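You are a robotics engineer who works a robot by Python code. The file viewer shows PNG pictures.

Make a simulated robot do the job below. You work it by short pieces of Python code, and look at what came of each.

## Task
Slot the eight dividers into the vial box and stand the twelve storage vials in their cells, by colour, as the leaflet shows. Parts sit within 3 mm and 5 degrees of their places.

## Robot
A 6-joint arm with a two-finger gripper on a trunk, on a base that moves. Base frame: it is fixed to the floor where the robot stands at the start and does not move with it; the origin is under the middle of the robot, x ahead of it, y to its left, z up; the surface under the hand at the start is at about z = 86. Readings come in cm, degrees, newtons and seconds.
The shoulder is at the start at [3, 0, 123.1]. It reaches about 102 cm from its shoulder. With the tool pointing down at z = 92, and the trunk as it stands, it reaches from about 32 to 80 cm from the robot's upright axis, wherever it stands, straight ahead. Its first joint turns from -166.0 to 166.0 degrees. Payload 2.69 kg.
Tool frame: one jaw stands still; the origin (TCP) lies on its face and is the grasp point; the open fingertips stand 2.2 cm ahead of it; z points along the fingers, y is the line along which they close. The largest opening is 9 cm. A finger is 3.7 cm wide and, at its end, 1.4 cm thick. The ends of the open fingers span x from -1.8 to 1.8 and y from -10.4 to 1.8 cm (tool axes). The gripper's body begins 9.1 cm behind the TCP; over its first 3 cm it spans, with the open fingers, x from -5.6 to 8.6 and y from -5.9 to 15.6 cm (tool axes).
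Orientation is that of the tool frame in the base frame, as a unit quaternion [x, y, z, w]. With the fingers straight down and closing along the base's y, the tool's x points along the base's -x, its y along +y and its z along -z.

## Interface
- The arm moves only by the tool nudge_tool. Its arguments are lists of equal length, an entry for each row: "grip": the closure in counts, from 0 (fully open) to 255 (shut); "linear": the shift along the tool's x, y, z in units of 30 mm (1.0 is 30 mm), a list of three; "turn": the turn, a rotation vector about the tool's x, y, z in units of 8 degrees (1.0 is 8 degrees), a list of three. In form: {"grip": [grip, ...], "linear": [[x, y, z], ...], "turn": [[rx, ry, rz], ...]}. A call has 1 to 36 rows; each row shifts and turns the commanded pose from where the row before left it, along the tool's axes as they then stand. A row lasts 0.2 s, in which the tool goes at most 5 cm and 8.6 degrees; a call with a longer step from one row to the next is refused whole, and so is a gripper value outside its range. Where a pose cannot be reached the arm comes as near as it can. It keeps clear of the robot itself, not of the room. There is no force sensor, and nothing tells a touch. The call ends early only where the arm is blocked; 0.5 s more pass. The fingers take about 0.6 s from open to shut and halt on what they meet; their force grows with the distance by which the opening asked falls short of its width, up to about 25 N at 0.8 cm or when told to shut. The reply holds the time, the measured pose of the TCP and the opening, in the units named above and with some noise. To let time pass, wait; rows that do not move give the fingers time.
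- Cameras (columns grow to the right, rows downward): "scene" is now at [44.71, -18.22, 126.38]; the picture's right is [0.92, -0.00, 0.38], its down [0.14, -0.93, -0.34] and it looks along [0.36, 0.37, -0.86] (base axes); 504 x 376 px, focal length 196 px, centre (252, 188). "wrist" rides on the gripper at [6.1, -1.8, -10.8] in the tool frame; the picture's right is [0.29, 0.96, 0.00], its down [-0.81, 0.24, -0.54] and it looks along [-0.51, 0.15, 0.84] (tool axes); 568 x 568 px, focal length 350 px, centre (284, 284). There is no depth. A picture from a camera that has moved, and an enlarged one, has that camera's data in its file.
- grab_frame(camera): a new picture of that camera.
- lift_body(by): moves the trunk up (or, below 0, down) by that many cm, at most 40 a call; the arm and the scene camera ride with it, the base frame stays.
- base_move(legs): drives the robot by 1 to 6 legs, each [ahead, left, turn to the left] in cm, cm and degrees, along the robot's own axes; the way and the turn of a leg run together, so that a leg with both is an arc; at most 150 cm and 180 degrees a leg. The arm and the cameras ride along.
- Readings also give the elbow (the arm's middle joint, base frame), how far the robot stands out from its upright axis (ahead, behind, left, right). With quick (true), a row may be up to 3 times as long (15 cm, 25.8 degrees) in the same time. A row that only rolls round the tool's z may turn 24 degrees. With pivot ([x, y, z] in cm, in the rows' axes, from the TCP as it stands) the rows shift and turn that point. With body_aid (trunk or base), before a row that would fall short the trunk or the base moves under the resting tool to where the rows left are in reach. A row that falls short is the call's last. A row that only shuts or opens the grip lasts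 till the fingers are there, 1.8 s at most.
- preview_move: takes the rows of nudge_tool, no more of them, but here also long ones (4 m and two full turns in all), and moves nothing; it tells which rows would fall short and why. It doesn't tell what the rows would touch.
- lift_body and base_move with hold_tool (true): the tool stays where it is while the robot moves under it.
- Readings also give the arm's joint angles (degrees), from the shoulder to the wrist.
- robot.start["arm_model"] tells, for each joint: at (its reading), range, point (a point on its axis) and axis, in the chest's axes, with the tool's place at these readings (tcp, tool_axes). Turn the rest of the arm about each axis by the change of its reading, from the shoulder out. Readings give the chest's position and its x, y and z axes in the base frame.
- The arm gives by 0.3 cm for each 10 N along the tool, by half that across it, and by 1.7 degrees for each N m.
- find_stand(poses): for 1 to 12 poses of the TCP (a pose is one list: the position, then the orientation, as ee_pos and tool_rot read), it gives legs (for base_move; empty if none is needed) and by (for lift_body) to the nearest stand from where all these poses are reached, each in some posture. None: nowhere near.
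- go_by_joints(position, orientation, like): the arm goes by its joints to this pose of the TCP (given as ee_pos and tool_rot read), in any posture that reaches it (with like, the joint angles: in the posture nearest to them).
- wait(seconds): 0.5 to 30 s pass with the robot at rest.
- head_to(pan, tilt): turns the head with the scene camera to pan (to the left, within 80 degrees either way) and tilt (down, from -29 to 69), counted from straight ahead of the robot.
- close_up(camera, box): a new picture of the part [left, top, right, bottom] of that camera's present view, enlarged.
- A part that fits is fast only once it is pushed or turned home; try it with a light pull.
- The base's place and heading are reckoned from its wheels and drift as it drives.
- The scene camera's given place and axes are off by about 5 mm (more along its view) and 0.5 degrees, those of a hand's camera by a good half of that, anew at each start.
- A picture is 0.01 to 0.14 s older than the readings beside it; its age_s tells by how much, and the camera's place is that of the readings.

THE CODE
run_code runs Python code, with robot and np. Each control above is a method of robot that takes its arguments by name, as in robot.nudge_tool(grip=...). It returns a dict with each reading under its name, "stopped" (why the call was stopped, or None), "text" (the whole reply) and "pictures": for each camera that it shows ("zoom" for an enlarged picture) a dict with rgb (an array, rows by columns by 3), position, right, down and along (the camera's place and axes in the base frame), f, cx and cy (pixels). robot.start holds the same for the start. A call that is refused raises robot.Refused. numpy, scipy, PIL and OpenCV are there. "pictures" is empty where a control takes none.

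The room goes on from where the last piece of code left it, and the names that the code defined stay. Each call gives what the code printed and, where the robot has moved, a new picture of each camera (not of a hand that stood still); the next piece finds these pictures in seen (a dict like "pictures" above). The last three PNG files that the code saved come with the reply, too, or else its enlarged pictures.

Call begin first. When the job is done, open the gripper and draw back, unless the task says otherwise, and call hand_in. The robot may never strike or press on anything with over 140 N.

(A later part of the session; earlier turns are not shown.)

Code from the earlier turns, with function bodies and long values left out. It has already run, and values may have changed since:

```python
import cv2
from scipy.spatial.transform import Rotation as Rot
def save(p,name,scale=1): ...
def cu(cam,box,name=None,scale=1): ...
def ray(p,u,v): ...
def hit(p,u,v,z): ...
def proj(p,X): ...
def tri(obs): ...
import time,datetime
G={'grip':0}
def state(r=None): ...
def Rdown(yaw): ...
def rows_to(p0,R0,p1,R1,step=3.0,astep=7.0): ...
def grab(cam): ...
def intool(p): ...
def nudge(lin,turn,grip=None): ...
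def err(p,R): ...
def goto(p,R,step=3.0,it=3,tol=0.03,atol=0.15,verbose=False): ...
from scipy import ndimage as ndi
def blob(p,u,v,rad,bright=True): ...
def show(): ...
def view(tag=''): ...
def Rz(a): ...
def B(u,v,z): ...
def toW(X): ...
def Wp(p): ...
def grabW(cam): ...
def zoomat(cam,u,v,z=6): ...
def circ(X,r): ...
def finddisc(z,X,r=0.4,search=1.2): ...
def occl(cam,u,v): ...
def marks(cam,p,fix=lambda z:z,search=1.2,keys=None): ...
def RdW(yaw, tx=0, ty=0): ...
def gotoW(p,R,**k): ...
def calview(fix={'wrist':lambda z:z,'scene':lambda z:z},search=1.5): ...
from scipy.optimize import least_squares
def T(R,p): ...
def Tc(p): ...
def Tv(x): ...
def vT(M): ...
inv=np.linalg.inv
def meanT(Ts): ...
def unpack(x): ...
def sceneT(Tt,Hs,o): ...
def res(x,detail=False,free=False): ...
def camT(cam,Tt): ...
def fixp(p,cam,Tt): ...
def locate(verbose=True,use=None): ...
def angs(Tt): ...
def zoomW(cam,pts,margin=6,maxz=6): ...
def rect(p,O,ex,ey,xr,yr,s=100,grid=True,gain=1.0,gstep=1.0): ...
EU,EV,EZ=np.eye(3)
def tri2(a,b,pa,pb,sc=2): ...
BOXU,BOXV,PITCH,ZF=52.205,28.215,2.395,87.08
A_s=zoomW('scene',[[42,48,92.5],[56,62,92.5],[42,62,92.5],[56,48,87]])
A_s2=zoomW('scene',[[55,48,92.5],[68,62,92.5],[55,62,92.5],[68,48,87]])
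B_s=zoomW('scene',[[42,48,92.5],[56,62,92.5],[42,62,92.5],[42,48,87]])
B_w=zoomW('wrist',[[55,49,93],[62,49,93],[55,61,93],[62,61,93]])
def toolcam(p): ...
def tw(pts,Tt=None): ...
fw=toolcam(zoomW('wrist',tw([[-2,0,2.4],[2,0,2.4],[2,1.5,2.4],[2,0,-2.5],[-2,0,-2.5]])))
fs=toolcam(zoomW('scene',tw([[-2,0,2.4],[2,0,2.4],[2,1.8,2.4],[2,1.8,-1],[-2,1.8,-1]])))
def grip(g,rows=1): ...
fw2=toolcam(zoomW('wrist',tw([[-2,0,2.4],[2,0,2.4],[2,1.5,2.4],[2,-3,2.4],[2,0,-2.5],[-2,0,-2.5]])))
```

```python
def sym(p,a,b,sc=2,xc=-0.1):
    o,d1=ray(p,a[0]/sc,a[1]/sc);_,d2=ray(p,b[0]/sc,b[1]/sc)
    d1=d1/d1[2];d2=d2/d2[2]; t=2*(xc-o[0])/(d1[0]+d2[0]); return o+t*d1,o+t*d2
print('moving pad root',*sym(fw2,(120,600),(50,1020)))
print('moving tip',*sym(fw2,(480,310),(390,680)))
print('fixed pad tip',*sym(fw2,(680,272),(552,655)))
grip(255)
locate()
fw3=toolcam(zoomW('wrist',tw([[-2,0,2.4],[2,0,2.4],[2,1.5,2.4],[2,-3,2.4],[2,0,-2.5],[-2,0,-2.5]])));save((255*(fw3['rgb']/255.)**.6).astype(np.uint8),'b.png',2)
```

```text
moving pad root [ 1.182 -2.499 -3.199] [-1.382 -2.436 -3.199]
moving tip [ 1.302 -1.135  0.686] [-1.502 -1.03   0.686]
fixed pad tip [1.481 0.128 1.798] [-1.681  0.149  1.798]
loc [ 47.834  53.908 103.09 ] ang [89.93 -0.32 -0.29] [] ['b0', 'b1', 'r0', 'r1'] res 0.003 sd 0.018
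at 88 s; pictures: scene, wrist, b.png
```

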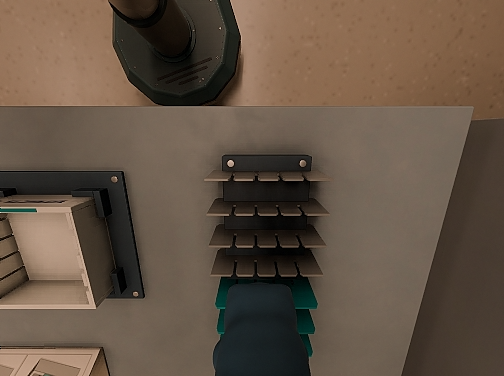

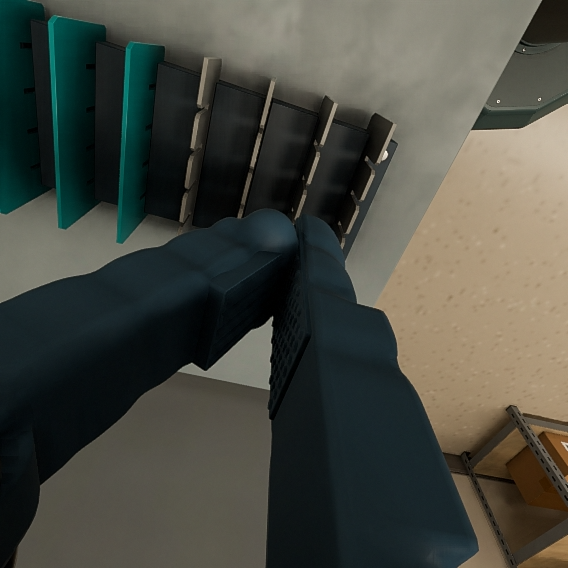

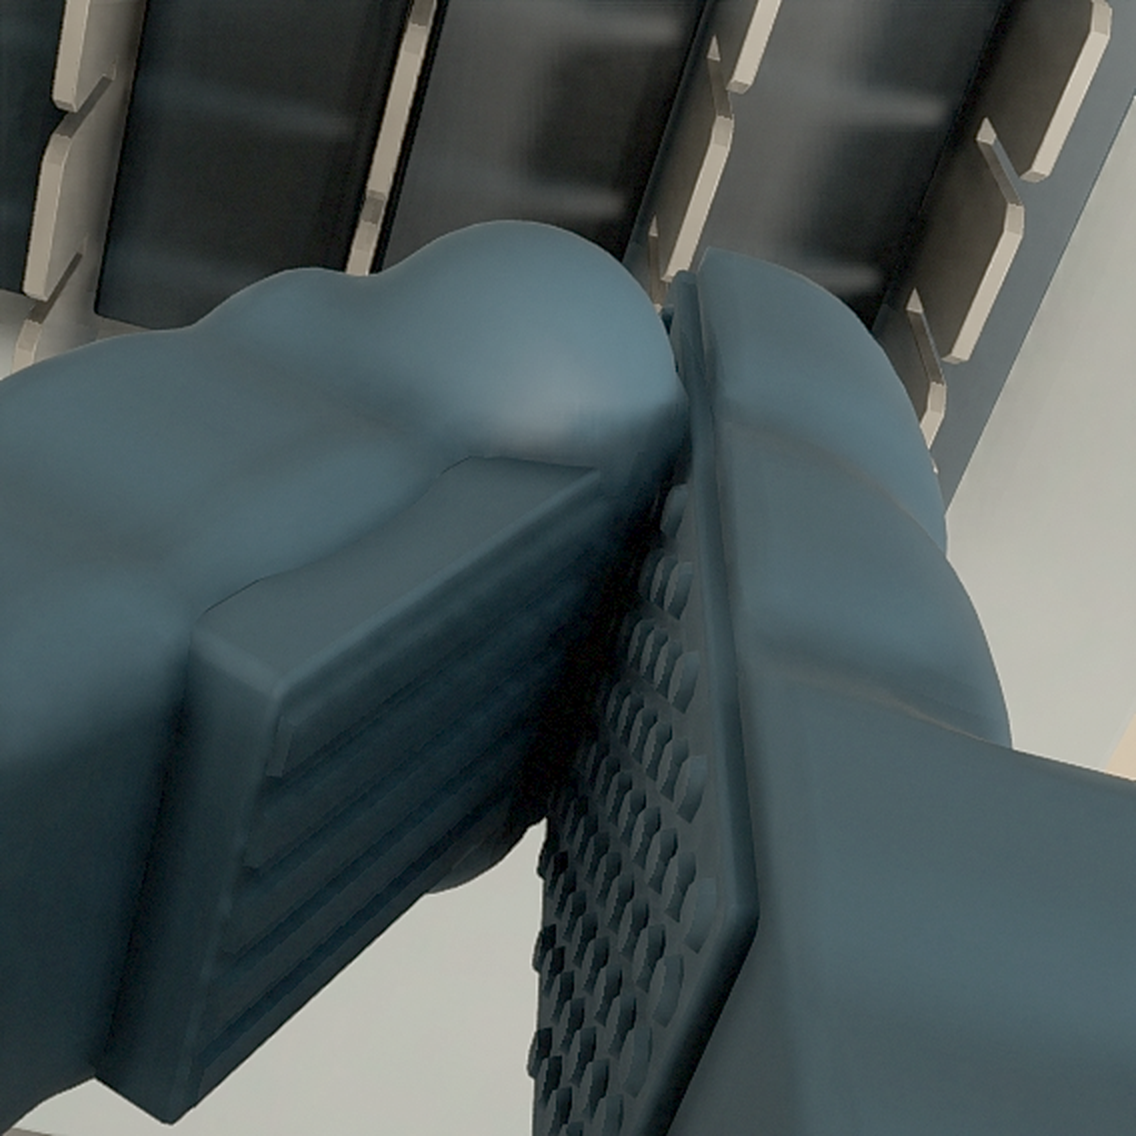

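```python
def atx(p,u,v,xv,sc=2):
    o,d=ray(p,u/sc,v/sc);return (o+d*(xv-o[0])/d[0])[1:].round(2)
print('moving (shut)')
for uv in [(688,405),(660,320),(600,250),(510,220),(430,245),(370,276),(310,268),(190,327),(0,385),(598,470),(275,700)]: print(uv,atx(fw3,*uv,1.0),atx(fw3,*uv,1.4),atx(fw3,*uv,1.75))
f4=toolcam(G['wrist'])
for uv in [(150,248),(75,275),(0,302)]: print(uv,atx(f4,*uv,1.0,1),atx(f4,*uv,1.4,1),atx(f4,*uv,1.75,1))
print('fixed')
for uv in [(708,248),(800,275),(870,335),(920,430),(946,550),(990,640),(1012,745)]: print(uv,atx(fw3,*uv,1.0),atx(fw3,*uv,1.4),atx(fw3,*uv,1.75))
print('moving pad root',*sym(fw3,(275,700),(190,1110)))
grip(215)
```

```text
moving (shut)
(688, 405) [0.31 0.83] [ 0.14 -0.07] [ 0.   -0.86]
(660, 320) [0.15 2.09] [-0.    1.09] [-0.13  0.21]
(600, 250) [-0.29  3.08] [-0.4  2. ] [-0.51  1.05]
(510, 220) [-0.97  3.16] [-1.03  2.07] [-1.09  1.12]
(430, 245) [-1.5   2.26] [-1.52  1.24] [-1.54  0.35]
(370, 276) [-1.84  1.45] [-1.83  0.5 ] [-1.82 -0.33]
(310, 268) [-2.21  1.31] [-2.17  0.37] [-2.14 -0.45]
(190, 327) [-2.75  0.01] [-2.67 -0.83] [-2.6  -1.56]
(0, 385) [-3.51 -1.25] [-3.37 -1.99] [-3.24 -2.63]
(598, 470) [-0.29 -0.4 ] [-0.4 -1.2] [-0.5 -1.9]
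(275, 700) [-1.75 -3.4 ] [-1.75 -3.96] [-1.75 -4.45]
(150, 248) [-3.93 -2.14] [-3.76 -2.8 ] [-3.61 -3.38]
(75, 275) [-4.92 -4.  ] [-4.67 -4.52] [-4.45 -4.97]
(0, 302) [-5.6  -5.28] [-5.29 -5.69] [-5.02 -6.06]
fixed
(708, 248) [0.57 3.77] [0.39 2.63] [0.23 1.64]
(800, 275) [1.32 3.77] [1.08 2.63] [0.86 1.63]
(870, 335) [1.8  2.93] [1.52 1.86] [1.27 0.93]
(920, 430) [1.98 1.46] [1.69 0.51] [ 1.43 -0.32]
(946, 550) [ 1.91 -0.21] [ 1.62 -1.03] [ 1.36 -1.75]
(990, 640) [ 2.03 -1.18] [ 1.72 -1.92] [ 1.46 -2.57]
(1012, 745) [ 1.96 -2.22] [ 1.67 -2.88] [ 1.41 -3.45]
moving pad root [ 1.156 -1.746 -3.615] [-1.356 -1.653 -3.615]
at 88 s; pictures: scene, wrist
```

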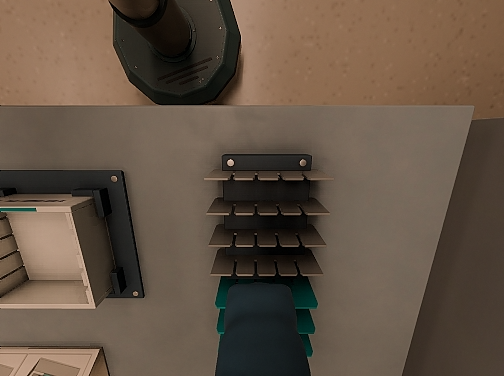

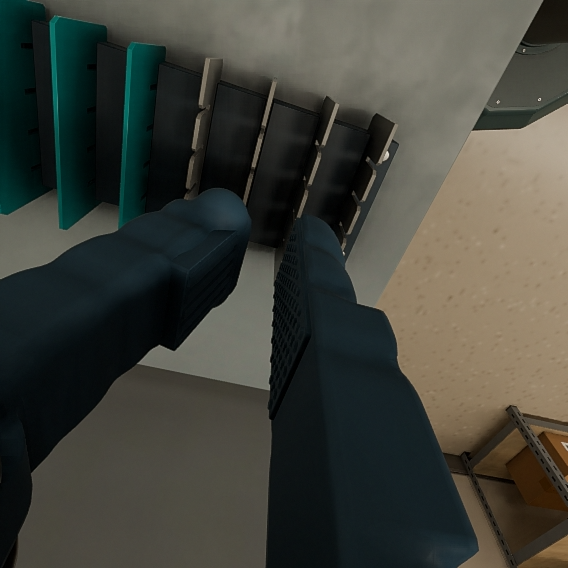

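```python
def moveT(Tg,Tcur=None,step=3.0,pad=0):
    Tcur=G['T'] if Tcur is None else Tcur
    lin,turn=rows_to(Tcur[:3,3],Tcur[:3,:3],Tg[:3,3],Tg[:3,:3],step)
    r=nudge(lin+[[0,0,0]]*pad,turn+[[0,0,0]]*pad)
    G['T']=Tg.copy()
    return not r['stopped']
def terr(Tg,Tt=None):
    Tt=G['T'] if Tt is None else Tt
    return Tg[:3,3]-Tt[:3,3], np.degrees(Rot.from_matrix(Tg[:3,:3]@Tt[:3,:3].T).as_rotvec())
def servo(Tg,n=4,tol=0.04,atol=0.2,step=3.0,gain=0.8,first=True):
    if first:
        if not moveT(Tg,step=step): return False
    for k in range(n+1):
        locate(False); e,a=terr(Tg); print('  servo',k,e,a.round(2),sum(len(v) for v in G['m'].values()))
        if (np.abs(e[:2]).max()<tol and abs(e[2])<2.5*tol and np.abs(a).max()<atol) or k==n: break
        Tn=T(Rot.from_rotvec(np.radians(a*gain)).as_matrix()@G['T'][:3,:3],G['T'][:3,3]+e*gain)
        if not moveT(Tn): return False
    return True
print(grip(233))
locate()
t=time.time()
servo(T(RdW(89.9),[42.66-0.1-0.2,55.19,95.5]),n=5)
print(time.time()-t)
save(G['scene'],'a.png')
```

```text
0.83
loc [ 47.887  53.937 103.124] ang [89.93 -0.41 -0.15] [] ['b0', 'b1', 'r0', 'r1'] res 0.003 sd 0.019
  servo 0 [-0.045 -0.221  0.289] [ 0.09  0.08 -0.01] 4
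  servo 1 [-0.005  0.037 -0.023] [-0.04  0.05 -0.05] 4
14.930445194244385
at 91 s; pictures: scene, wrist, a.png
```

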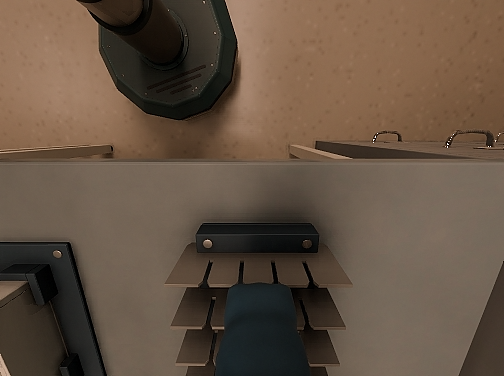

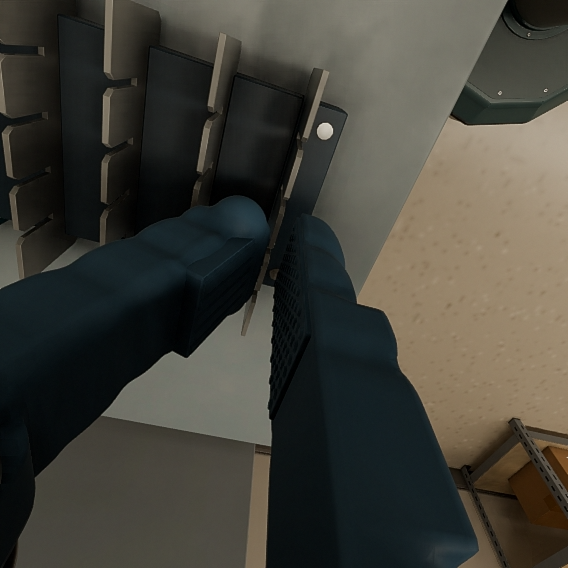

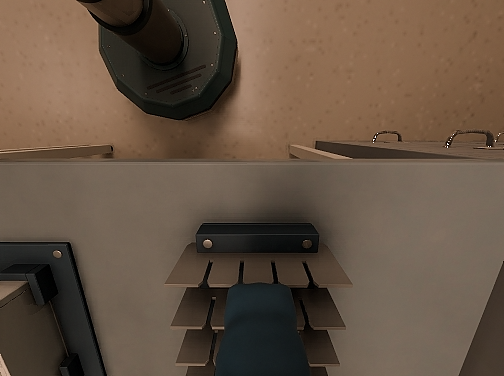

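```python
servo(T(RdW(89.9),[42.36,55.19,93.3]),n=1,step=1.0)
servo(T(RdW(89.9),[42.38,55.19,91.35]),n=2,step=1.0)
save(zoomW('wrist',tw([[7,-1,-1],[7,1,5],[-3,0,0],[2,-3,2],[2,2,2]])),'a.png',1.5)
```

```text
servo 0 [ 0.104  0.089 -0.169] [-0.02  0.03 -0.03] 4
  servo 1 [ 0.039  0.04  -0.123] [-0.08  0.04 -0.07] 4
  servo 0 [-0.047 -0.002  0.021] [ 0.01  0.08 -0.1 ] 3
  servo 1 [-0.068  0.017  0.031] [-0.02  0.09 -0.12] 3
  servo 2 [ 0.049  0.008 -0.032] [0.   0.08 0.08] 3
at 94 s; pictures: scene, wrist, a.png
```

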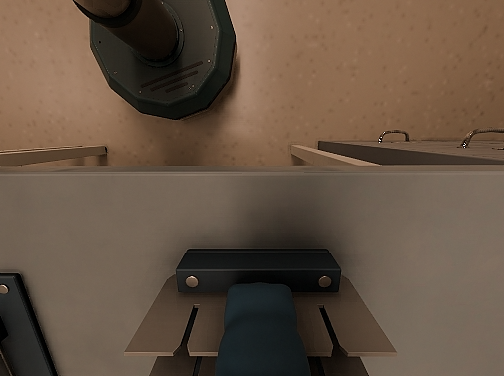

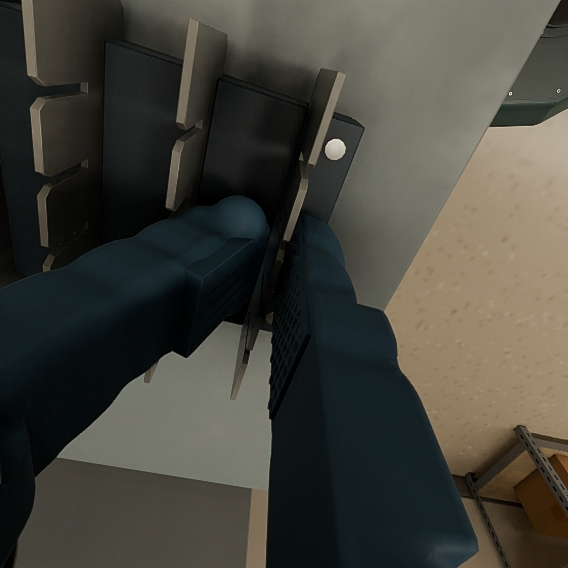

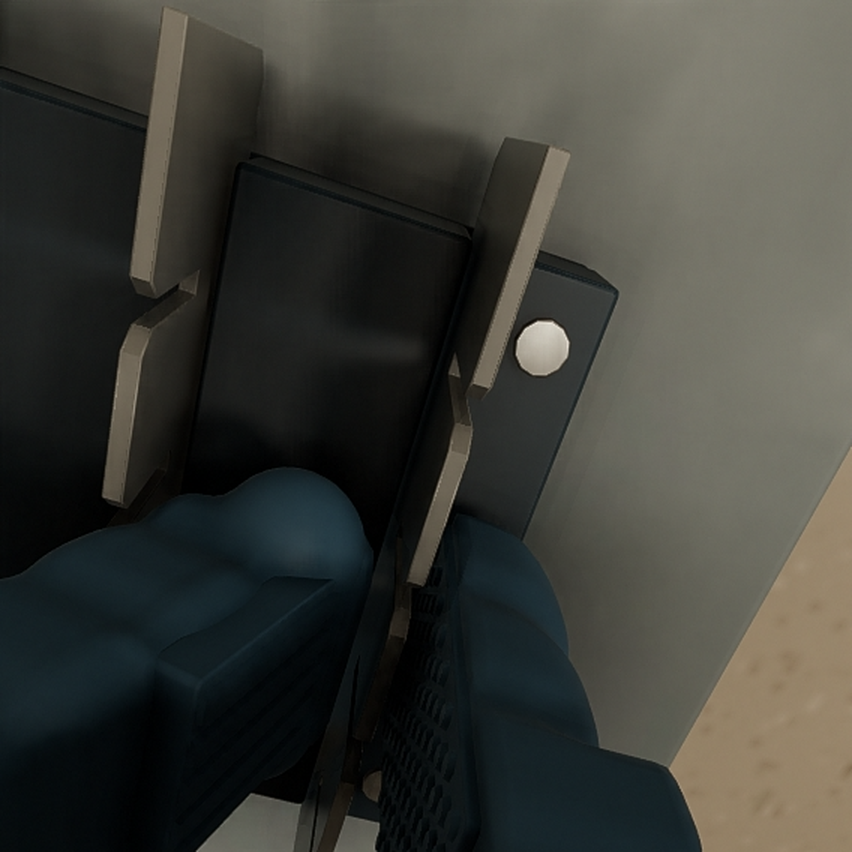

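```python
DIV={'g':dict(L=12.39,H=5.2,t=0.2),'t':dict(L=11.59,H=6.0,t=0.2)}
SL=np.array([-1.5,-.5,.5,1.5])*PITCH
def segs(kind):
    D=DIV[kind];L,H=D['L']/2,D['H'];S=[]  # (x0,z0,x1,z1,nx,nz,slot)
    S+=[(-L,.6,-L,H-.5,-1,0,0),(L,.6,L,H-.5,1,0,0)]
    if kind=='g':
        xs=[-L+.1]+[a for s in SL for a in (s-.5,s+.5)]+[L-.1]
        S+=[(xs[i],H,xs[i+1],H,0,1,0) for i in range(0,10,2)]+[(-L+.5,0,L-.5,0,0,-1,0)]
        for s in SL: S+=[(s-.15,2.9,s-.15,H-.5,1,0,1),(s+.15,2.9,s+.15,H-.5,-1,0,1)]
    else:
        xs=[-L+.4]+[a for s in SL for a in (s-.5,s+.5)]+[L-.4]
        S+=[(xs[i],0,xs[i+1],0,0,-1,0) for i in range(0,10,2)]+[(-L+.5,H,L-.5,H,0,1,0)]
        for s in SL: S+=[(s-.15,.5,s-.15,2.3,1,0,1),(s+.15,.5,s+.15,2.3,-1,0,1)]
    return S
def samples(kind,To,p,keep=None,ds=0.12):
    c=(inv(To)@np.r_[p['position'],1])[:3];t=DIV[kind]['t']/2;P=[];Dn=[]
    for x0,z0,x1,z1,nx,nz,sl in segs(kind):
        n=max(2,int(np.hypot(x1-x0,z1-z0)/ds));a=np.linspace(0,1,n)
        for s in (-1,1):
            pts=np.c_[x0+(x1-x0)*a,np.full(n,s*t),z0+(z1-z0)*a]
            side=(c-pts)@[nx,0,nz]/np.linalg.norm(c-pts,axis=1)
            vis=np.full(n,s*c[1]>t)|((side>0.15)&(sl==0))
            if sl and abs(c[1])<4: continue
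            if sl: vis&=side<0
            P+=list(pts[vis]);Dn+=[np.array([x1-x0,0,z1-z0])/np.hypot(x1-x0,z1-z0)]*int(vis.sum())
    P=np.array(P);Dn=np.array(Dn);Xw=tw(P,To);uv=proj(p,Xw);h,w=p['rgb'].shape[:2]
    ok=(uv[:,0]>6)&(uv[:,0]<w-6)&(uv[:,1]>6)&(uv[:,1]<h-6)
    if keep: ok&=keep(p,Xw,P)
    return P[ok],Dn[ok]
def nofinger(p,Xw,P):
    uv=proj(p,Xw);f0,c0=(349.8,(284,284)) if p['cam']=='wrist' else (196.4,(252,188))
    uv=(uv-[p['cx'],p['cy']])/p['f']*f0+c0
    ok=np.array([not occl(p['cam'],u,v) for u,v in uv])
    if p['cam']=='wrist': ok&=tw(Xw,inv(p['Tt']))[:,0]>2.0
    return ok
def prep(p):
    if 'lg' not in p: p['lg']=cv2.GaussianBlur(np.log(p['rgb'].astype(np.float32)+25),(0,0),0.7)
    return p['lg']
def profiles(p,Xw,Dw,rng):
    uv=proj(p,Xw);tn=proj(p,Xw+Dw*0.01)-uv;tn/=np.linalg.norm(tn,axis=1)[:,None];nr=np.c_[-tn[:,1],tn[:,0]]
    o=np.arange(-rng,rng+.01,.5);acc=0
    for k in (-1.5,0,1.5):
        q=(uv[:,None]+nr[:,None]*o[None,:,None]+k*tn[:,None]-.5).astype(np.float32)
        acc=acc+cv2.remap(prep(p),q[...,0],q[...,1],cv2.INTER_LINEAR,borderMode=cv2.BORDER_REPLICATE)
    g=np.linalg.norm(np.gradient(acc/3,axis=1),axis=2)*2
    return uv,nr,o,g
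def fitedges(getS,To,pics,sig,rng_cm=0.3,starts=40,verbose=True):
    sig=np.array(sig,float);T0=To.copy();dat=[]
    for p in pics:
        P,Dn=getS(To,p)
        if len(P)==0: continue
        Xw=tw(P,To);sc=p['f']/((Xw-p['position'])@p['along'])
        uv,nr,o,g=profiles(p,Xw,Dn@To[:3,:3].T,np.ceil(rng_cm*sc.max()))
        g=np.minimum(g,0.12)**.7
        dat.append((p,P,uv,nr,o,g,sc))
    def offs(y):
        Tn=T0@Tv(y); return [((proj(p,tw(P,Tn))-uv)*nr).sum(1) for p,P,uv,nr,o,g,sc in dat]
    J=np.array([np.concatenate(offs(np.eye(6)[i]*1e-3))/1e-3 for i in range(6)]).T
    def mk(bl):
        return [ndi.gaussian_filter1d(d[5],max(.5,bl*np.median(d[6])*2),axis=1) for d in dat]
    idx=np.cumsum([0]+[len(d[1]) for d in dat])
    def score(y,gs):
        e=J@y;s=0
        for i,(d,g) in enumerate(zip(dat,gs)):
            k=np.clip((e[idx[i]:idx[i+1]]-d[4][0])*2,0,g.shape[1]-1.001);k0=k.astype(int);r=np.arange(len(k))
            s+=(g[r,k0]*(1-(k-k0))+g[r,k0+1]*(k-k0)).sum()
        return -s/idx[-1]+0.0003*((y/sig)**2).sum()
    from scipy.optimize import minimize
    g1,g2=mk(0.025),mk(0.006);rs=np.random.RandomState(0)
    cand=[np.zeros(6)]+list(rs.randn(3000,6)*sig*.8);cand.sort(key=lambda y:score(y,g1))
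    sols=[]
    for y in cand[:6]+[np.zeros(6)]:
        y=minimize(lambda a:score(a*sig,g1),y/sig,method='Nelder-Mead',options=dict(xatol=.02,fatol=1e-5,initial_simplex=np.vstack([y/sig,y/sig+np.eye(6)*.3]))).x*sig
        sols.append((score(y,g2),y))
    y=min(sols,key=lambda s:s[0])[1]
    for it in range(3):
        Tn=T0@Tv(y);obs=[]
        for p in pics:
            P,Dn=getS(Tn,p)
            if len(P)==0: continue
            Xw=tw(P,Tn);sc=p['f']/((Xw-p['position'])@p['along'])
            uv,nr,o,g=profiles(p,Xw,Dn@Tn[:3,:3].T,max(2,np.ceil(0.05*sc.mean())))
            k=g.argmax(1);ok=(k>0)&(k<len(o)-1)&(g.max(1)>0.02);r=np.arange(len(k));k=np.clip(k,1,len(o)-2)
            a,b,c=g[r,k-1],g[r,k],g[r,k+1];d=o[k]+.5*.5*(a-c)/(a-2*b+c-1e-9)
            obs.append((p,P[ok],(uv+nr*d[:,None])[ok],nr[ok],sc[ok],len(P)))
        def f(y,raw=False):
            Tn=T0@Tv(y);r=[((proj(p,tw(P,Tn))-uv)*nr).sum(1)/sc for p,P,uv,nr,sc,_ in obs if len(P)]
            return r if raw else np.r_[np.concatenate(r)/0.02,y/sig]
        y=least_squares(f,y,loss='cauchy',f_scale=0.8).x
    if verbose: print('  fit',y.round(3),'inl',['%d/%d %.3f'%((np.abs(r)<.025).sum(),o[5],np.median(np.abs(r))) for r,o in zip(f(y,True),[o for o in obs if len(o[1])])])
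    return T0@Tv(y)
def overlay(p,Xw,gain=1.4,sc=1):
    im=(255*(p['rgb']/255.)**(1/gain)).astype(np.uint8)
    im=cv2.resize(im,None,fx=sc,fy=sc,interpolation=cv2.INTER_CUBIC)
    for u,v in proj(p,Xw)*sc:
        if 0<=u<im.shape[1] and 0<=v<im.shape[0]: im[int(v),int(u)]=(255,0,255)
    return im
def montage(ims,name='a.png',cols=2):
    h=max(i.shape[0] for i in ims);w=max(i.shape[1] for i in ims);rows=-(-len(ims)//cols)
    M=np.zeros((h*rows,w*cols,3),np.uint8)
    for k,i in enumerate(ims): M[k//cols*h:k//cols*h+i.shape[0],k%cols*w:k%cols*w+i.shape[1]]=i
    save(M,name)
def fitdiv(kind,To,sig=(.1,.08,.1,1,1,.6),zmin=-1,name='a.png',far=True):
    D=DIV[kind];L=D['L']/2;H=D['H'];z0=max(zmin,0)
    sg=np.sign(To[:3,0]@G['T'][:3,0])
    pics=[zoomW('scene',tw([[s*1.5,0,z0],[s*L,0,z0],[s*L,0,H],[s*2,0,H]],To),5) for s in (-1,1)]
    pics.append(zoomW('wrist',tw([[sg*2,0,z0],[sg*L,0,z0],[sg*L,0,H],[sg*2,0,H]],To),10))
    gs=lambda Tn,p:samples(kind,Tn,p,lambda p,Xw,P:nofinger(p,Xw,P)&(P[:,2]>zmin))
    Tn=fitedges(gs,To,pics,sig)
    if name:
        ims=[overlay(p,tw(gs(Tn,p)[0],Tn)) for p in pics]
        left=np.vstack(ims[:2]);montage([left,cv2.resize(ims[2],(752,752))] if 0 else [left,ims[2]],name)
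    return Tn
def Tdiv(u,v,z,yaw): return T(Rz(yaw),[u,v,z])   # x along the divider, z up from its lower edge
def pdiv(Td,kind):
    D=DIV[kind];c=tw([[-D['L']/2,0,0],[D['L']/2,0,0],[0,0,D['H']]],Td)
    print('  div ends',c[0],c[1],'top',c[2])
t=time.time()
Td=fitdiv('g',Tdiv(42.66,55.19,86.73,89.9),zmin=2.2);pdiv(Td,'g');print(vT(inv(G['T'])@Td),time.time()-t)
```

```text
fit [-0.008 -0.01   0.023 -0.191 -0.009  0.143] inl ['80/80 0.015', '70/82 0.011', '65/65 0.012']
  div ends [42.675 48.987 86.752] [42.665 61.377 86.754] top [42.652 55.182 91.953]
[ -0.002  -0.332   4.63    0.355 179.988   0.173] 3.061861991882324
at 94 s; pictures: a.png
```

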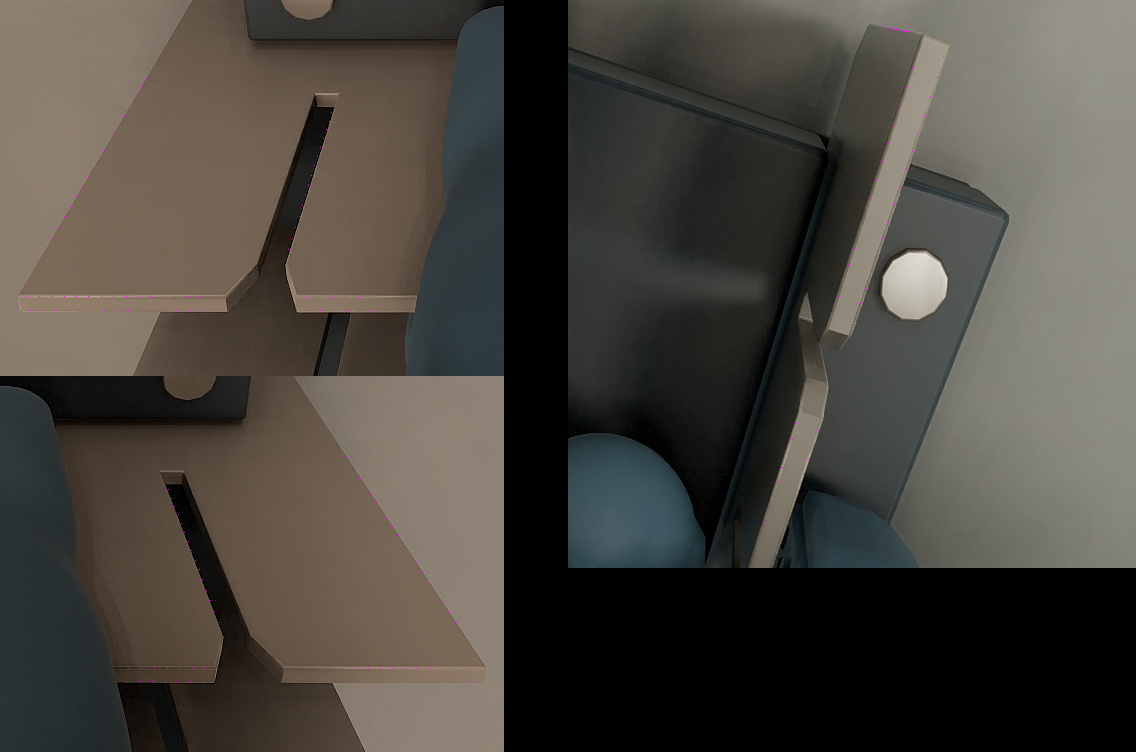

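```python
servo(T(RdW(90),[42.55,55.19,91.35]),n=1,step=1.0,tol=0.05)
print(grip(255))
locate()
Td=fitdiv('g',Td,zmin=2.2);pdiv(Td,'g');print(vT(inv(G['T'])@Td))
```

```text
servo 0 [ 0.175 -0.02  -0.018] [ 0.06 -0.02  0.15] 3
  servo 1 [ 0.039 -0.052  0.049] [0.15 0.02 0.02] 3
0.25
loc [42.632 55.247 91.351] ang [90.02 -0.01  0.2 ] ['r0'] ['r0', 'r1'] res 0.003 sd 0.008
  fit [ 0.001 -0.051  0.026 -0.45  -0.027  0.271] inl ['79/82 0.015', '69/82 0.010', '60/61 0.010']
  div ends [42.755 48.988 86.776] [42.687 61.378 86.783] top [42.663 55.18  91.979]
[  0.048  -0.09    4.572   0.459 179.766   1.016]
at 96 s; pictures: scene, wrist, a.png
```

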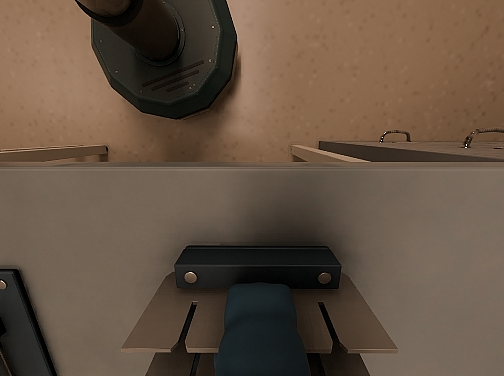

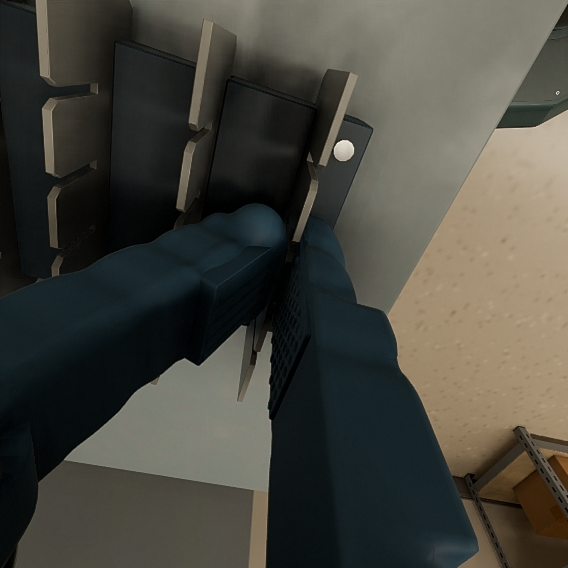

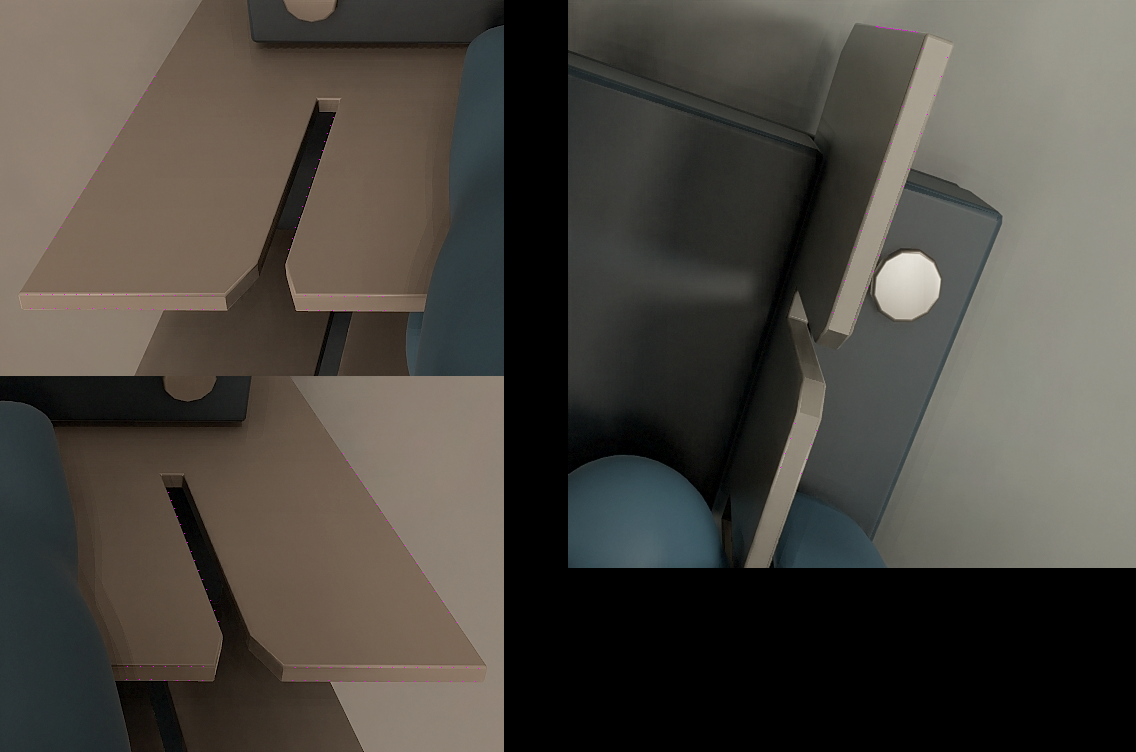

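```python
Hd=inv(G['T'])@Td
def shift(d,step=1.0):
    Tn=G['T'].copy();Tn[:3,3]+=d;return moveT(Tn,step=step)
shift([0,0,2.4],0.5); print(G['w']); shift([0,0,5.5],1.5); print(G['w'])
locate()
Td=fitdiv('g',G['T']@Hd);pdiv(Td,'g');Hd=inv(G['T'])@Td;print(Hd)
```

```text
0.25
0.25
loc [42.881 55.16  99.271] ang [89.93 -0.02  0.13] [] ['b0', 'b1', 'r0', 'r1'] res 0.005 sd 0.015
  fit [ 0.002 -0.01   0.003 -0.101 -0.037  0.06 ] inl ['123/132 0.011', '113/132 0.006', '105/105 0.003']
  div ends [43.01  48.909 94.687] [42.947 61.298 94.717] top [42.912 55.091 99.902]
[[-1.     0.006  0.005  0.046]
 [ 0.006  1.     0.013 -0.1  ]
 [-0.005  0.013 -1.     4.569]
 [ 0.     0.     0.     1.   ]]
at 98 s; pictures: scene, wrist, a.png
```

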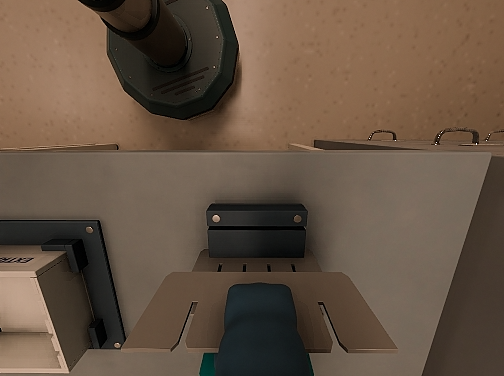

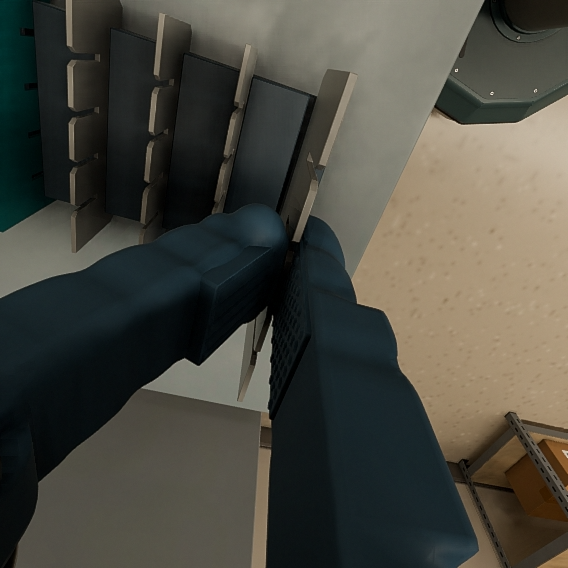

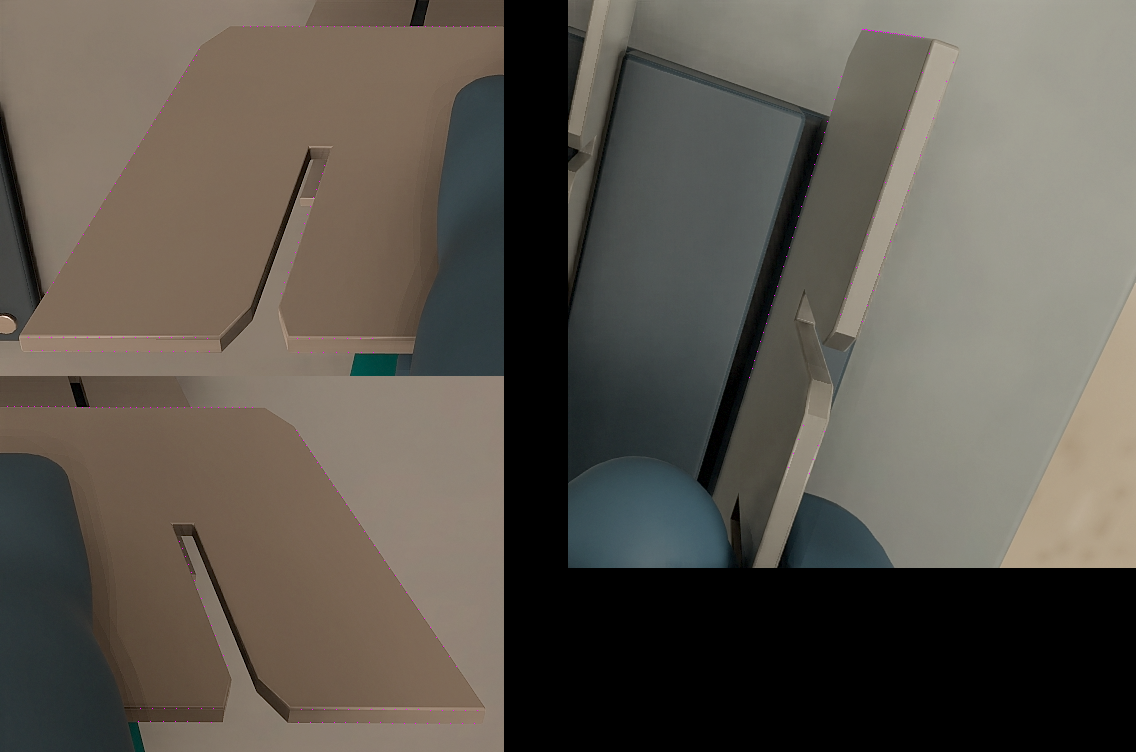

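```python
GU=BOXU+SL; BY=-0.07
def tgt(u,v,z,yaw): return Tdiv(u,v,z,yaw)@inv(Hd)
moveT(tgt(GU[0],BOXV,94.7,90+BY),step=2.5)
locate()
servo(tgt(GU[0],BOXV,91.8,90+BY),n=3,step=1.0)
Td=fitdiv('g',G['T']@Hd);pdiv(Td,'g');print(vT(inv(Hd)@inv(G['T'])@Td))
```

```text
loc [48.353 28.345 98.933] ang [89.48 -0.93  0.2 ] ['b3', 'r1'] ['b0', 'b3', 'v0', 'v1'] res 0.013 sd 0.007
  servo 0 [-0.18   0.014 -0.137] [-0.12 -0.2   0.07] 5
  servo 1 [-0.084 -0.003 -0.014] [-0.1   0.02  0.1 ] 5
  servo 2 [-0.031 -0.011 -0.026] [-0.1   0.27  0.1 ] 5
  servo 3 [ 0.021  0.008 -0.082] [-0.01  0.25  0.04] 6
  fit [-0.007  0.002  0.009 -0.121  0.011  0.005] inl ['117/132 0.005', '116/132 0.006', '80/105 0.005']
  div ends [48.599 22.006 91.892] [48.621 34.396 91.892] top [48.576 28.201 97.091]
[-0.007  0.002  0.009 -0.121  0.011  0.005]
at 104 s; pictures: scene, wrist, a.png
```

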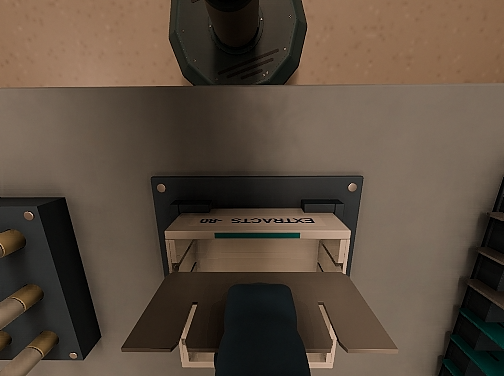

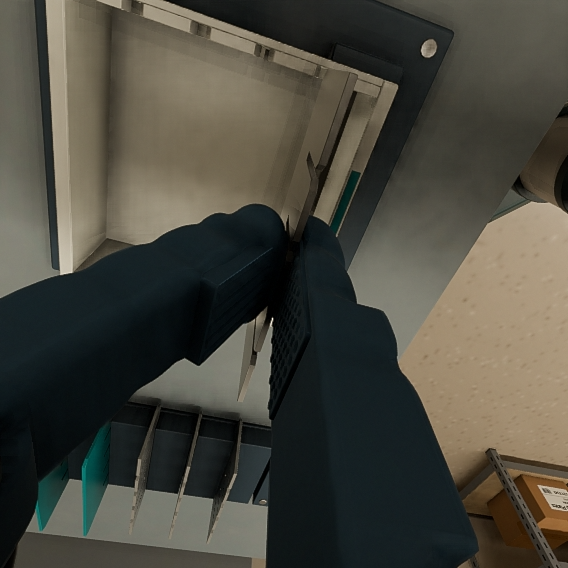

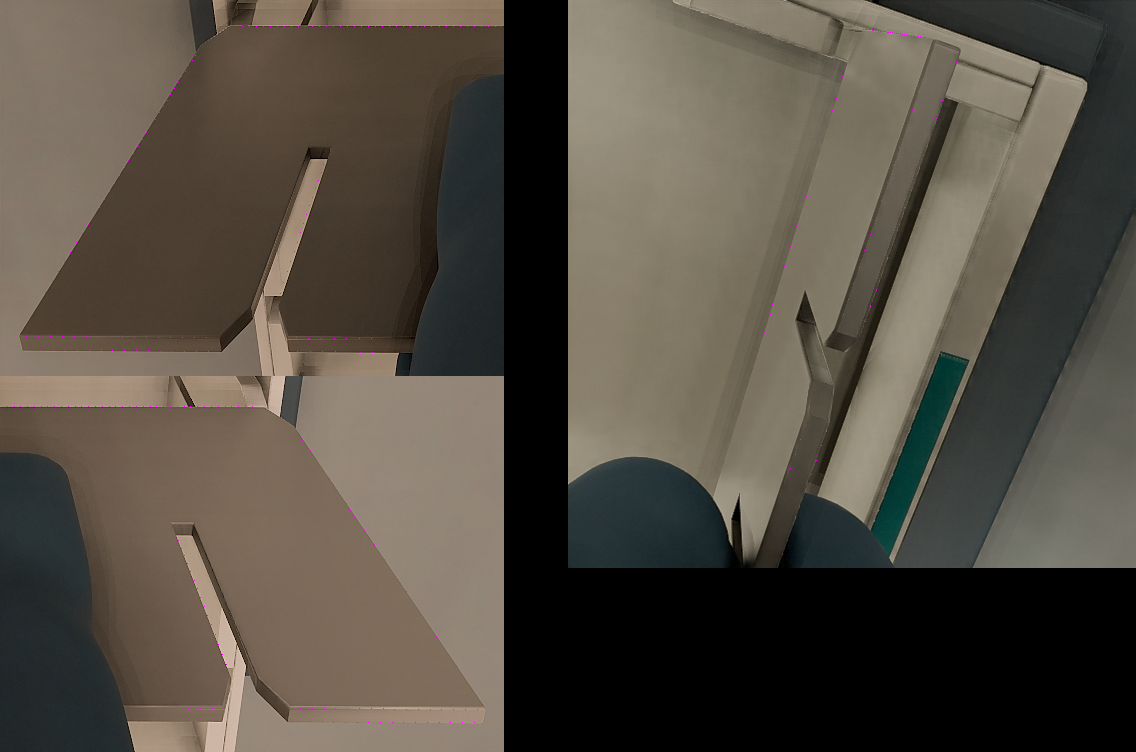

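```python
def stepto(Tg,gain=0.7,step=0.5):
    # full step in z, damped correction sideways
    e,a=terr(Tg); d=e*[gain,gain,1]
    Tn=T(Rot.from_rotvec(np.radians(a*gain*.7)).as_matrix()@G['T'][:3,:3],G['T'][:3,3]+d)
    ok=moveT(Tn,step=step); locate(False)
    D=G['T']@Hd; De=Tg@Hd
    e,a=terr(De,D); print('  at z %.2f'%D[2,3],'err',e,a.round(2),'w',G['w'],'n',sum(len(v) for v in G['m'].values()))
    return ok,e
for z in (91.0,90.2):
    ok,e=stepto(tgt(GU[0],BOXV,z,90+BY))
    if not ok or e[2]<-0.3: break
Td=fitdiv('g',G['T']@Hd,zmin=1.6);pdiv(Td,'g')
```

```text
at z 90.96 err [ 0.016 -0.049  0.039] [ 0.39 -0.33 -0.42] w 0.25 n 6
  at z 90.21 err [ 0.093  0.053 -0.014] [-0.2   0.28 -0.23] w 0.25 n 4
  fit [-0.01   0.01  -0.008  0.074  0.069 -0.045] inl ['72/86 0.008', '82/86 0.010', '60/65 0.007']
  div ends [48.523 21.957 90.192] [48.497 34.346 90.22 ] top [48.491 28.14  95.406]
at 105 s; pictures: scene, wrist, a.png
```

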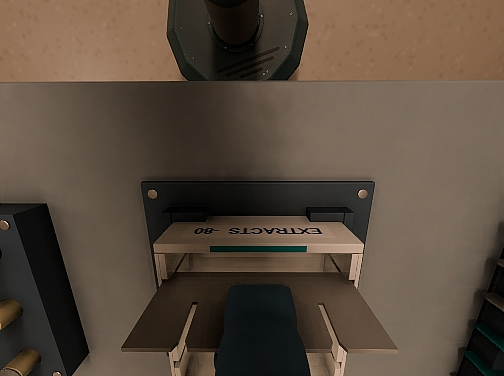

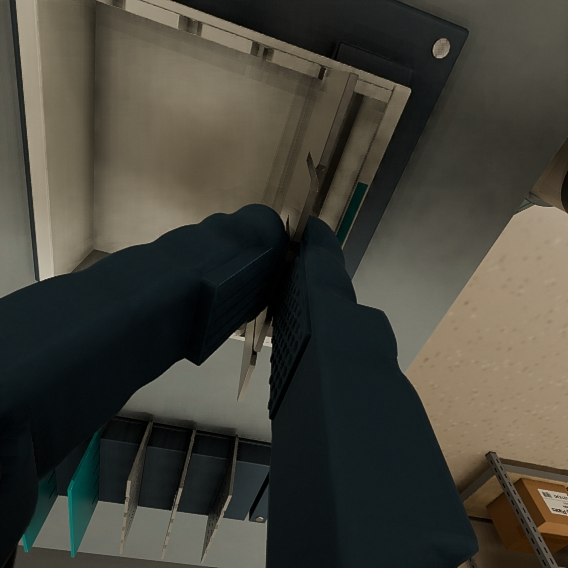

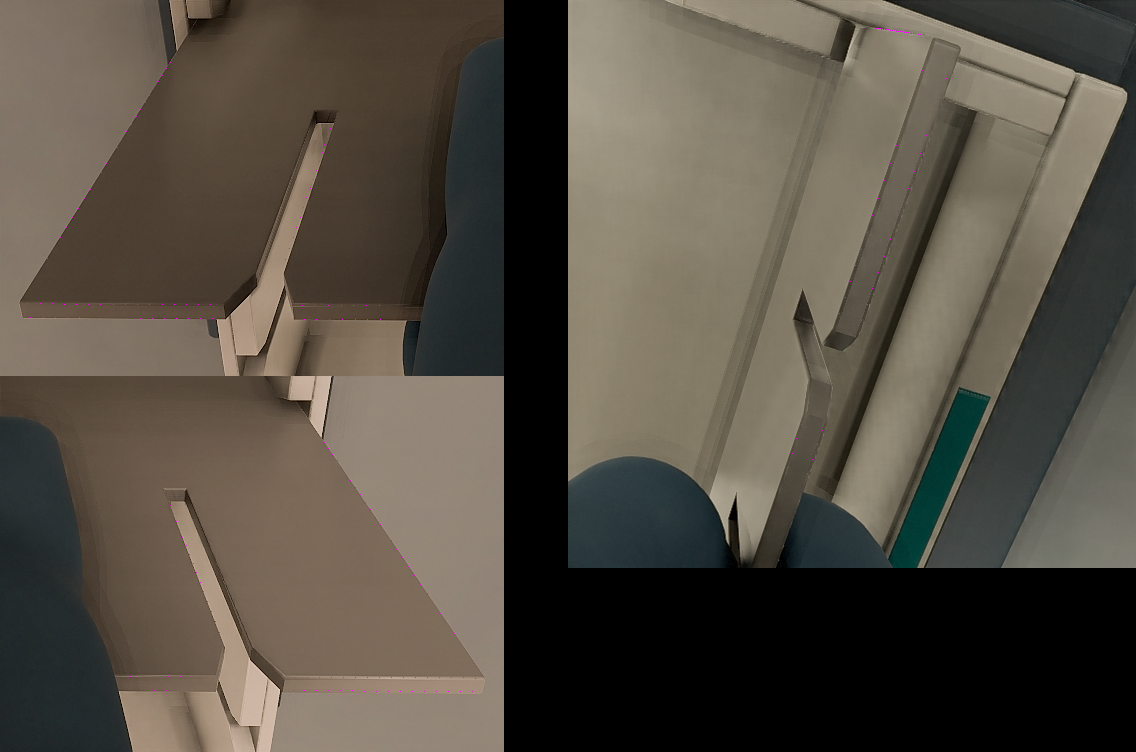

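```python
for z in (89.0,87.9,87.3,87.03):
    ok,e=stepto(tgt(GU[0],BOXV,z,90+BY))
    if not ok or e[2]<-0.3: break
Td=fitdiv('g',G['T']@Hd,zmin=3.0);pdiv(Td,'g')
```

```text
at z 88.95 err [ 0.082 -0.001  0.054] [ 0.07 -0.33 -0.2 ] w 0.25 n 4
  at z 87.89 err [-0.053  0.044  0.008] [ 0.03 -0.04 -0.17] w 0.25 n 4
  at z 87.42 err [-0.021 -0.019 -0.123] [-0.02 -0.11  0.24] w 0.25 n 3
  at z 87.05 err [ 0.044 -0.018 -0.017] [-0.02 -0.07  0.25] w 0.25 n 3
  fit [ 0.01  -0.199  0.    -2.267 -0.073  0.186] inl ['60/74 0.010', '64/74 0.010', '43/54 0.008']
  div ends [48.753 22.048 87.037] [48.782 34.438 87.057] top [48.568 28.235 92.243]
at 109 s; pictures: scene, wrist, a.png
```

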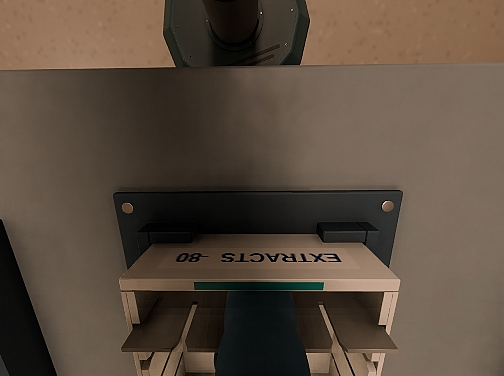

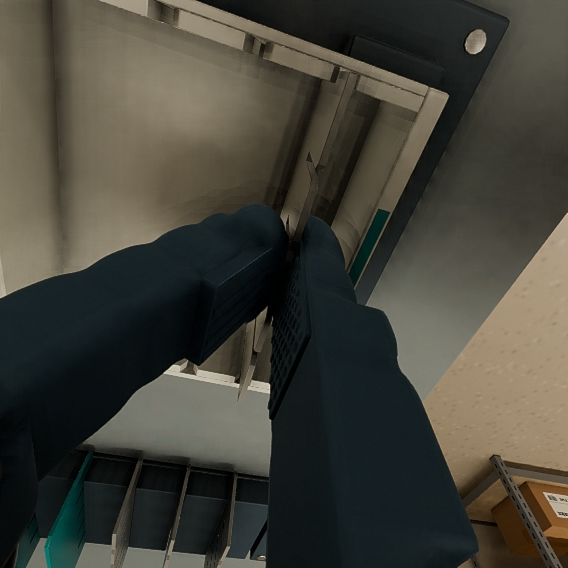

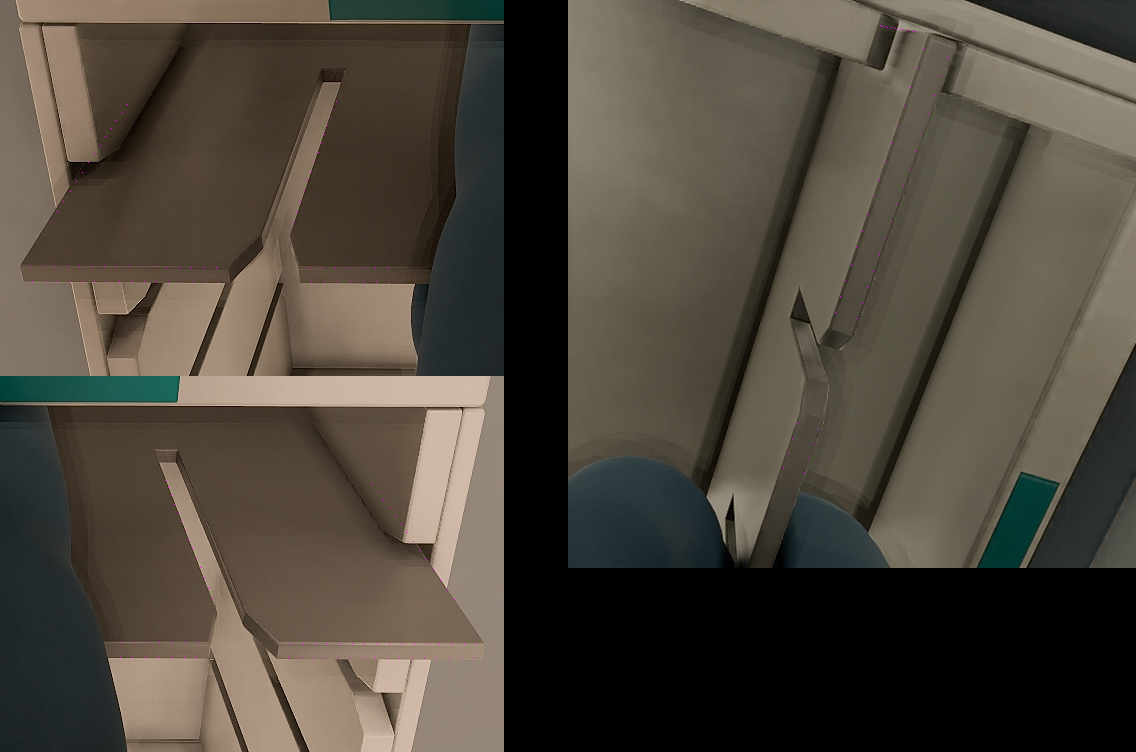

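```python
z0=G['T'][2,3];shift([0,0,-0.2]);locate();print('moved',G['T'][2,3]-z0)
Td=fitdiv('g',G['T']@Hd,sig=(.1,.05,.1,.15,1,.4),zmin=4.2,name=None);pdiv(Td,'g')
print(grip(236))
shift([-0.12,0,0.1]); shift([0,0,4],1.0); locate()
Td=fitdiv('g',Tdiv(GU[0],BOXV,87.05,90),sig=(.1,.05,.1,.3,1,.4),zmin=4.2);pdiv(Td,'g')
```

```text
loc [48.542 28.312 91.626] ang [89.29 -0.78  0.15] ['b3'] ['b0', 'b3'] res 0.004 sd 0.011
moved 0.009528045067312974
  fit [-0.006 -0.    -0.002 -0.062 -0.07   0.16 ] inl ['51/55 0.014', '54/55 0.016', '41/45 0.007']
  div ends [48.556 22.052 87.034] [48.6   34.442 87.075] top [48.575 28.23  92.254]
0.6
loc [48.29  28.308 95.192] ang [89.72 -0.85  0.17] ['b3', 'r1'] ['b0', 'b3', 'v0'] res 0.016 sd 0.011
  fit [ 0.08  -0.419  0.047 -5.17  -0.416  0.011] inl ['43/52 0.006', '54/55 0.008', '43/55 0.010']
  div ends [49.035 22.1   87.052] [49.029 34.489 87.142] top [48.563 28.257 92.276]
at 112 s; pictures: scene, wrist, a.png
```

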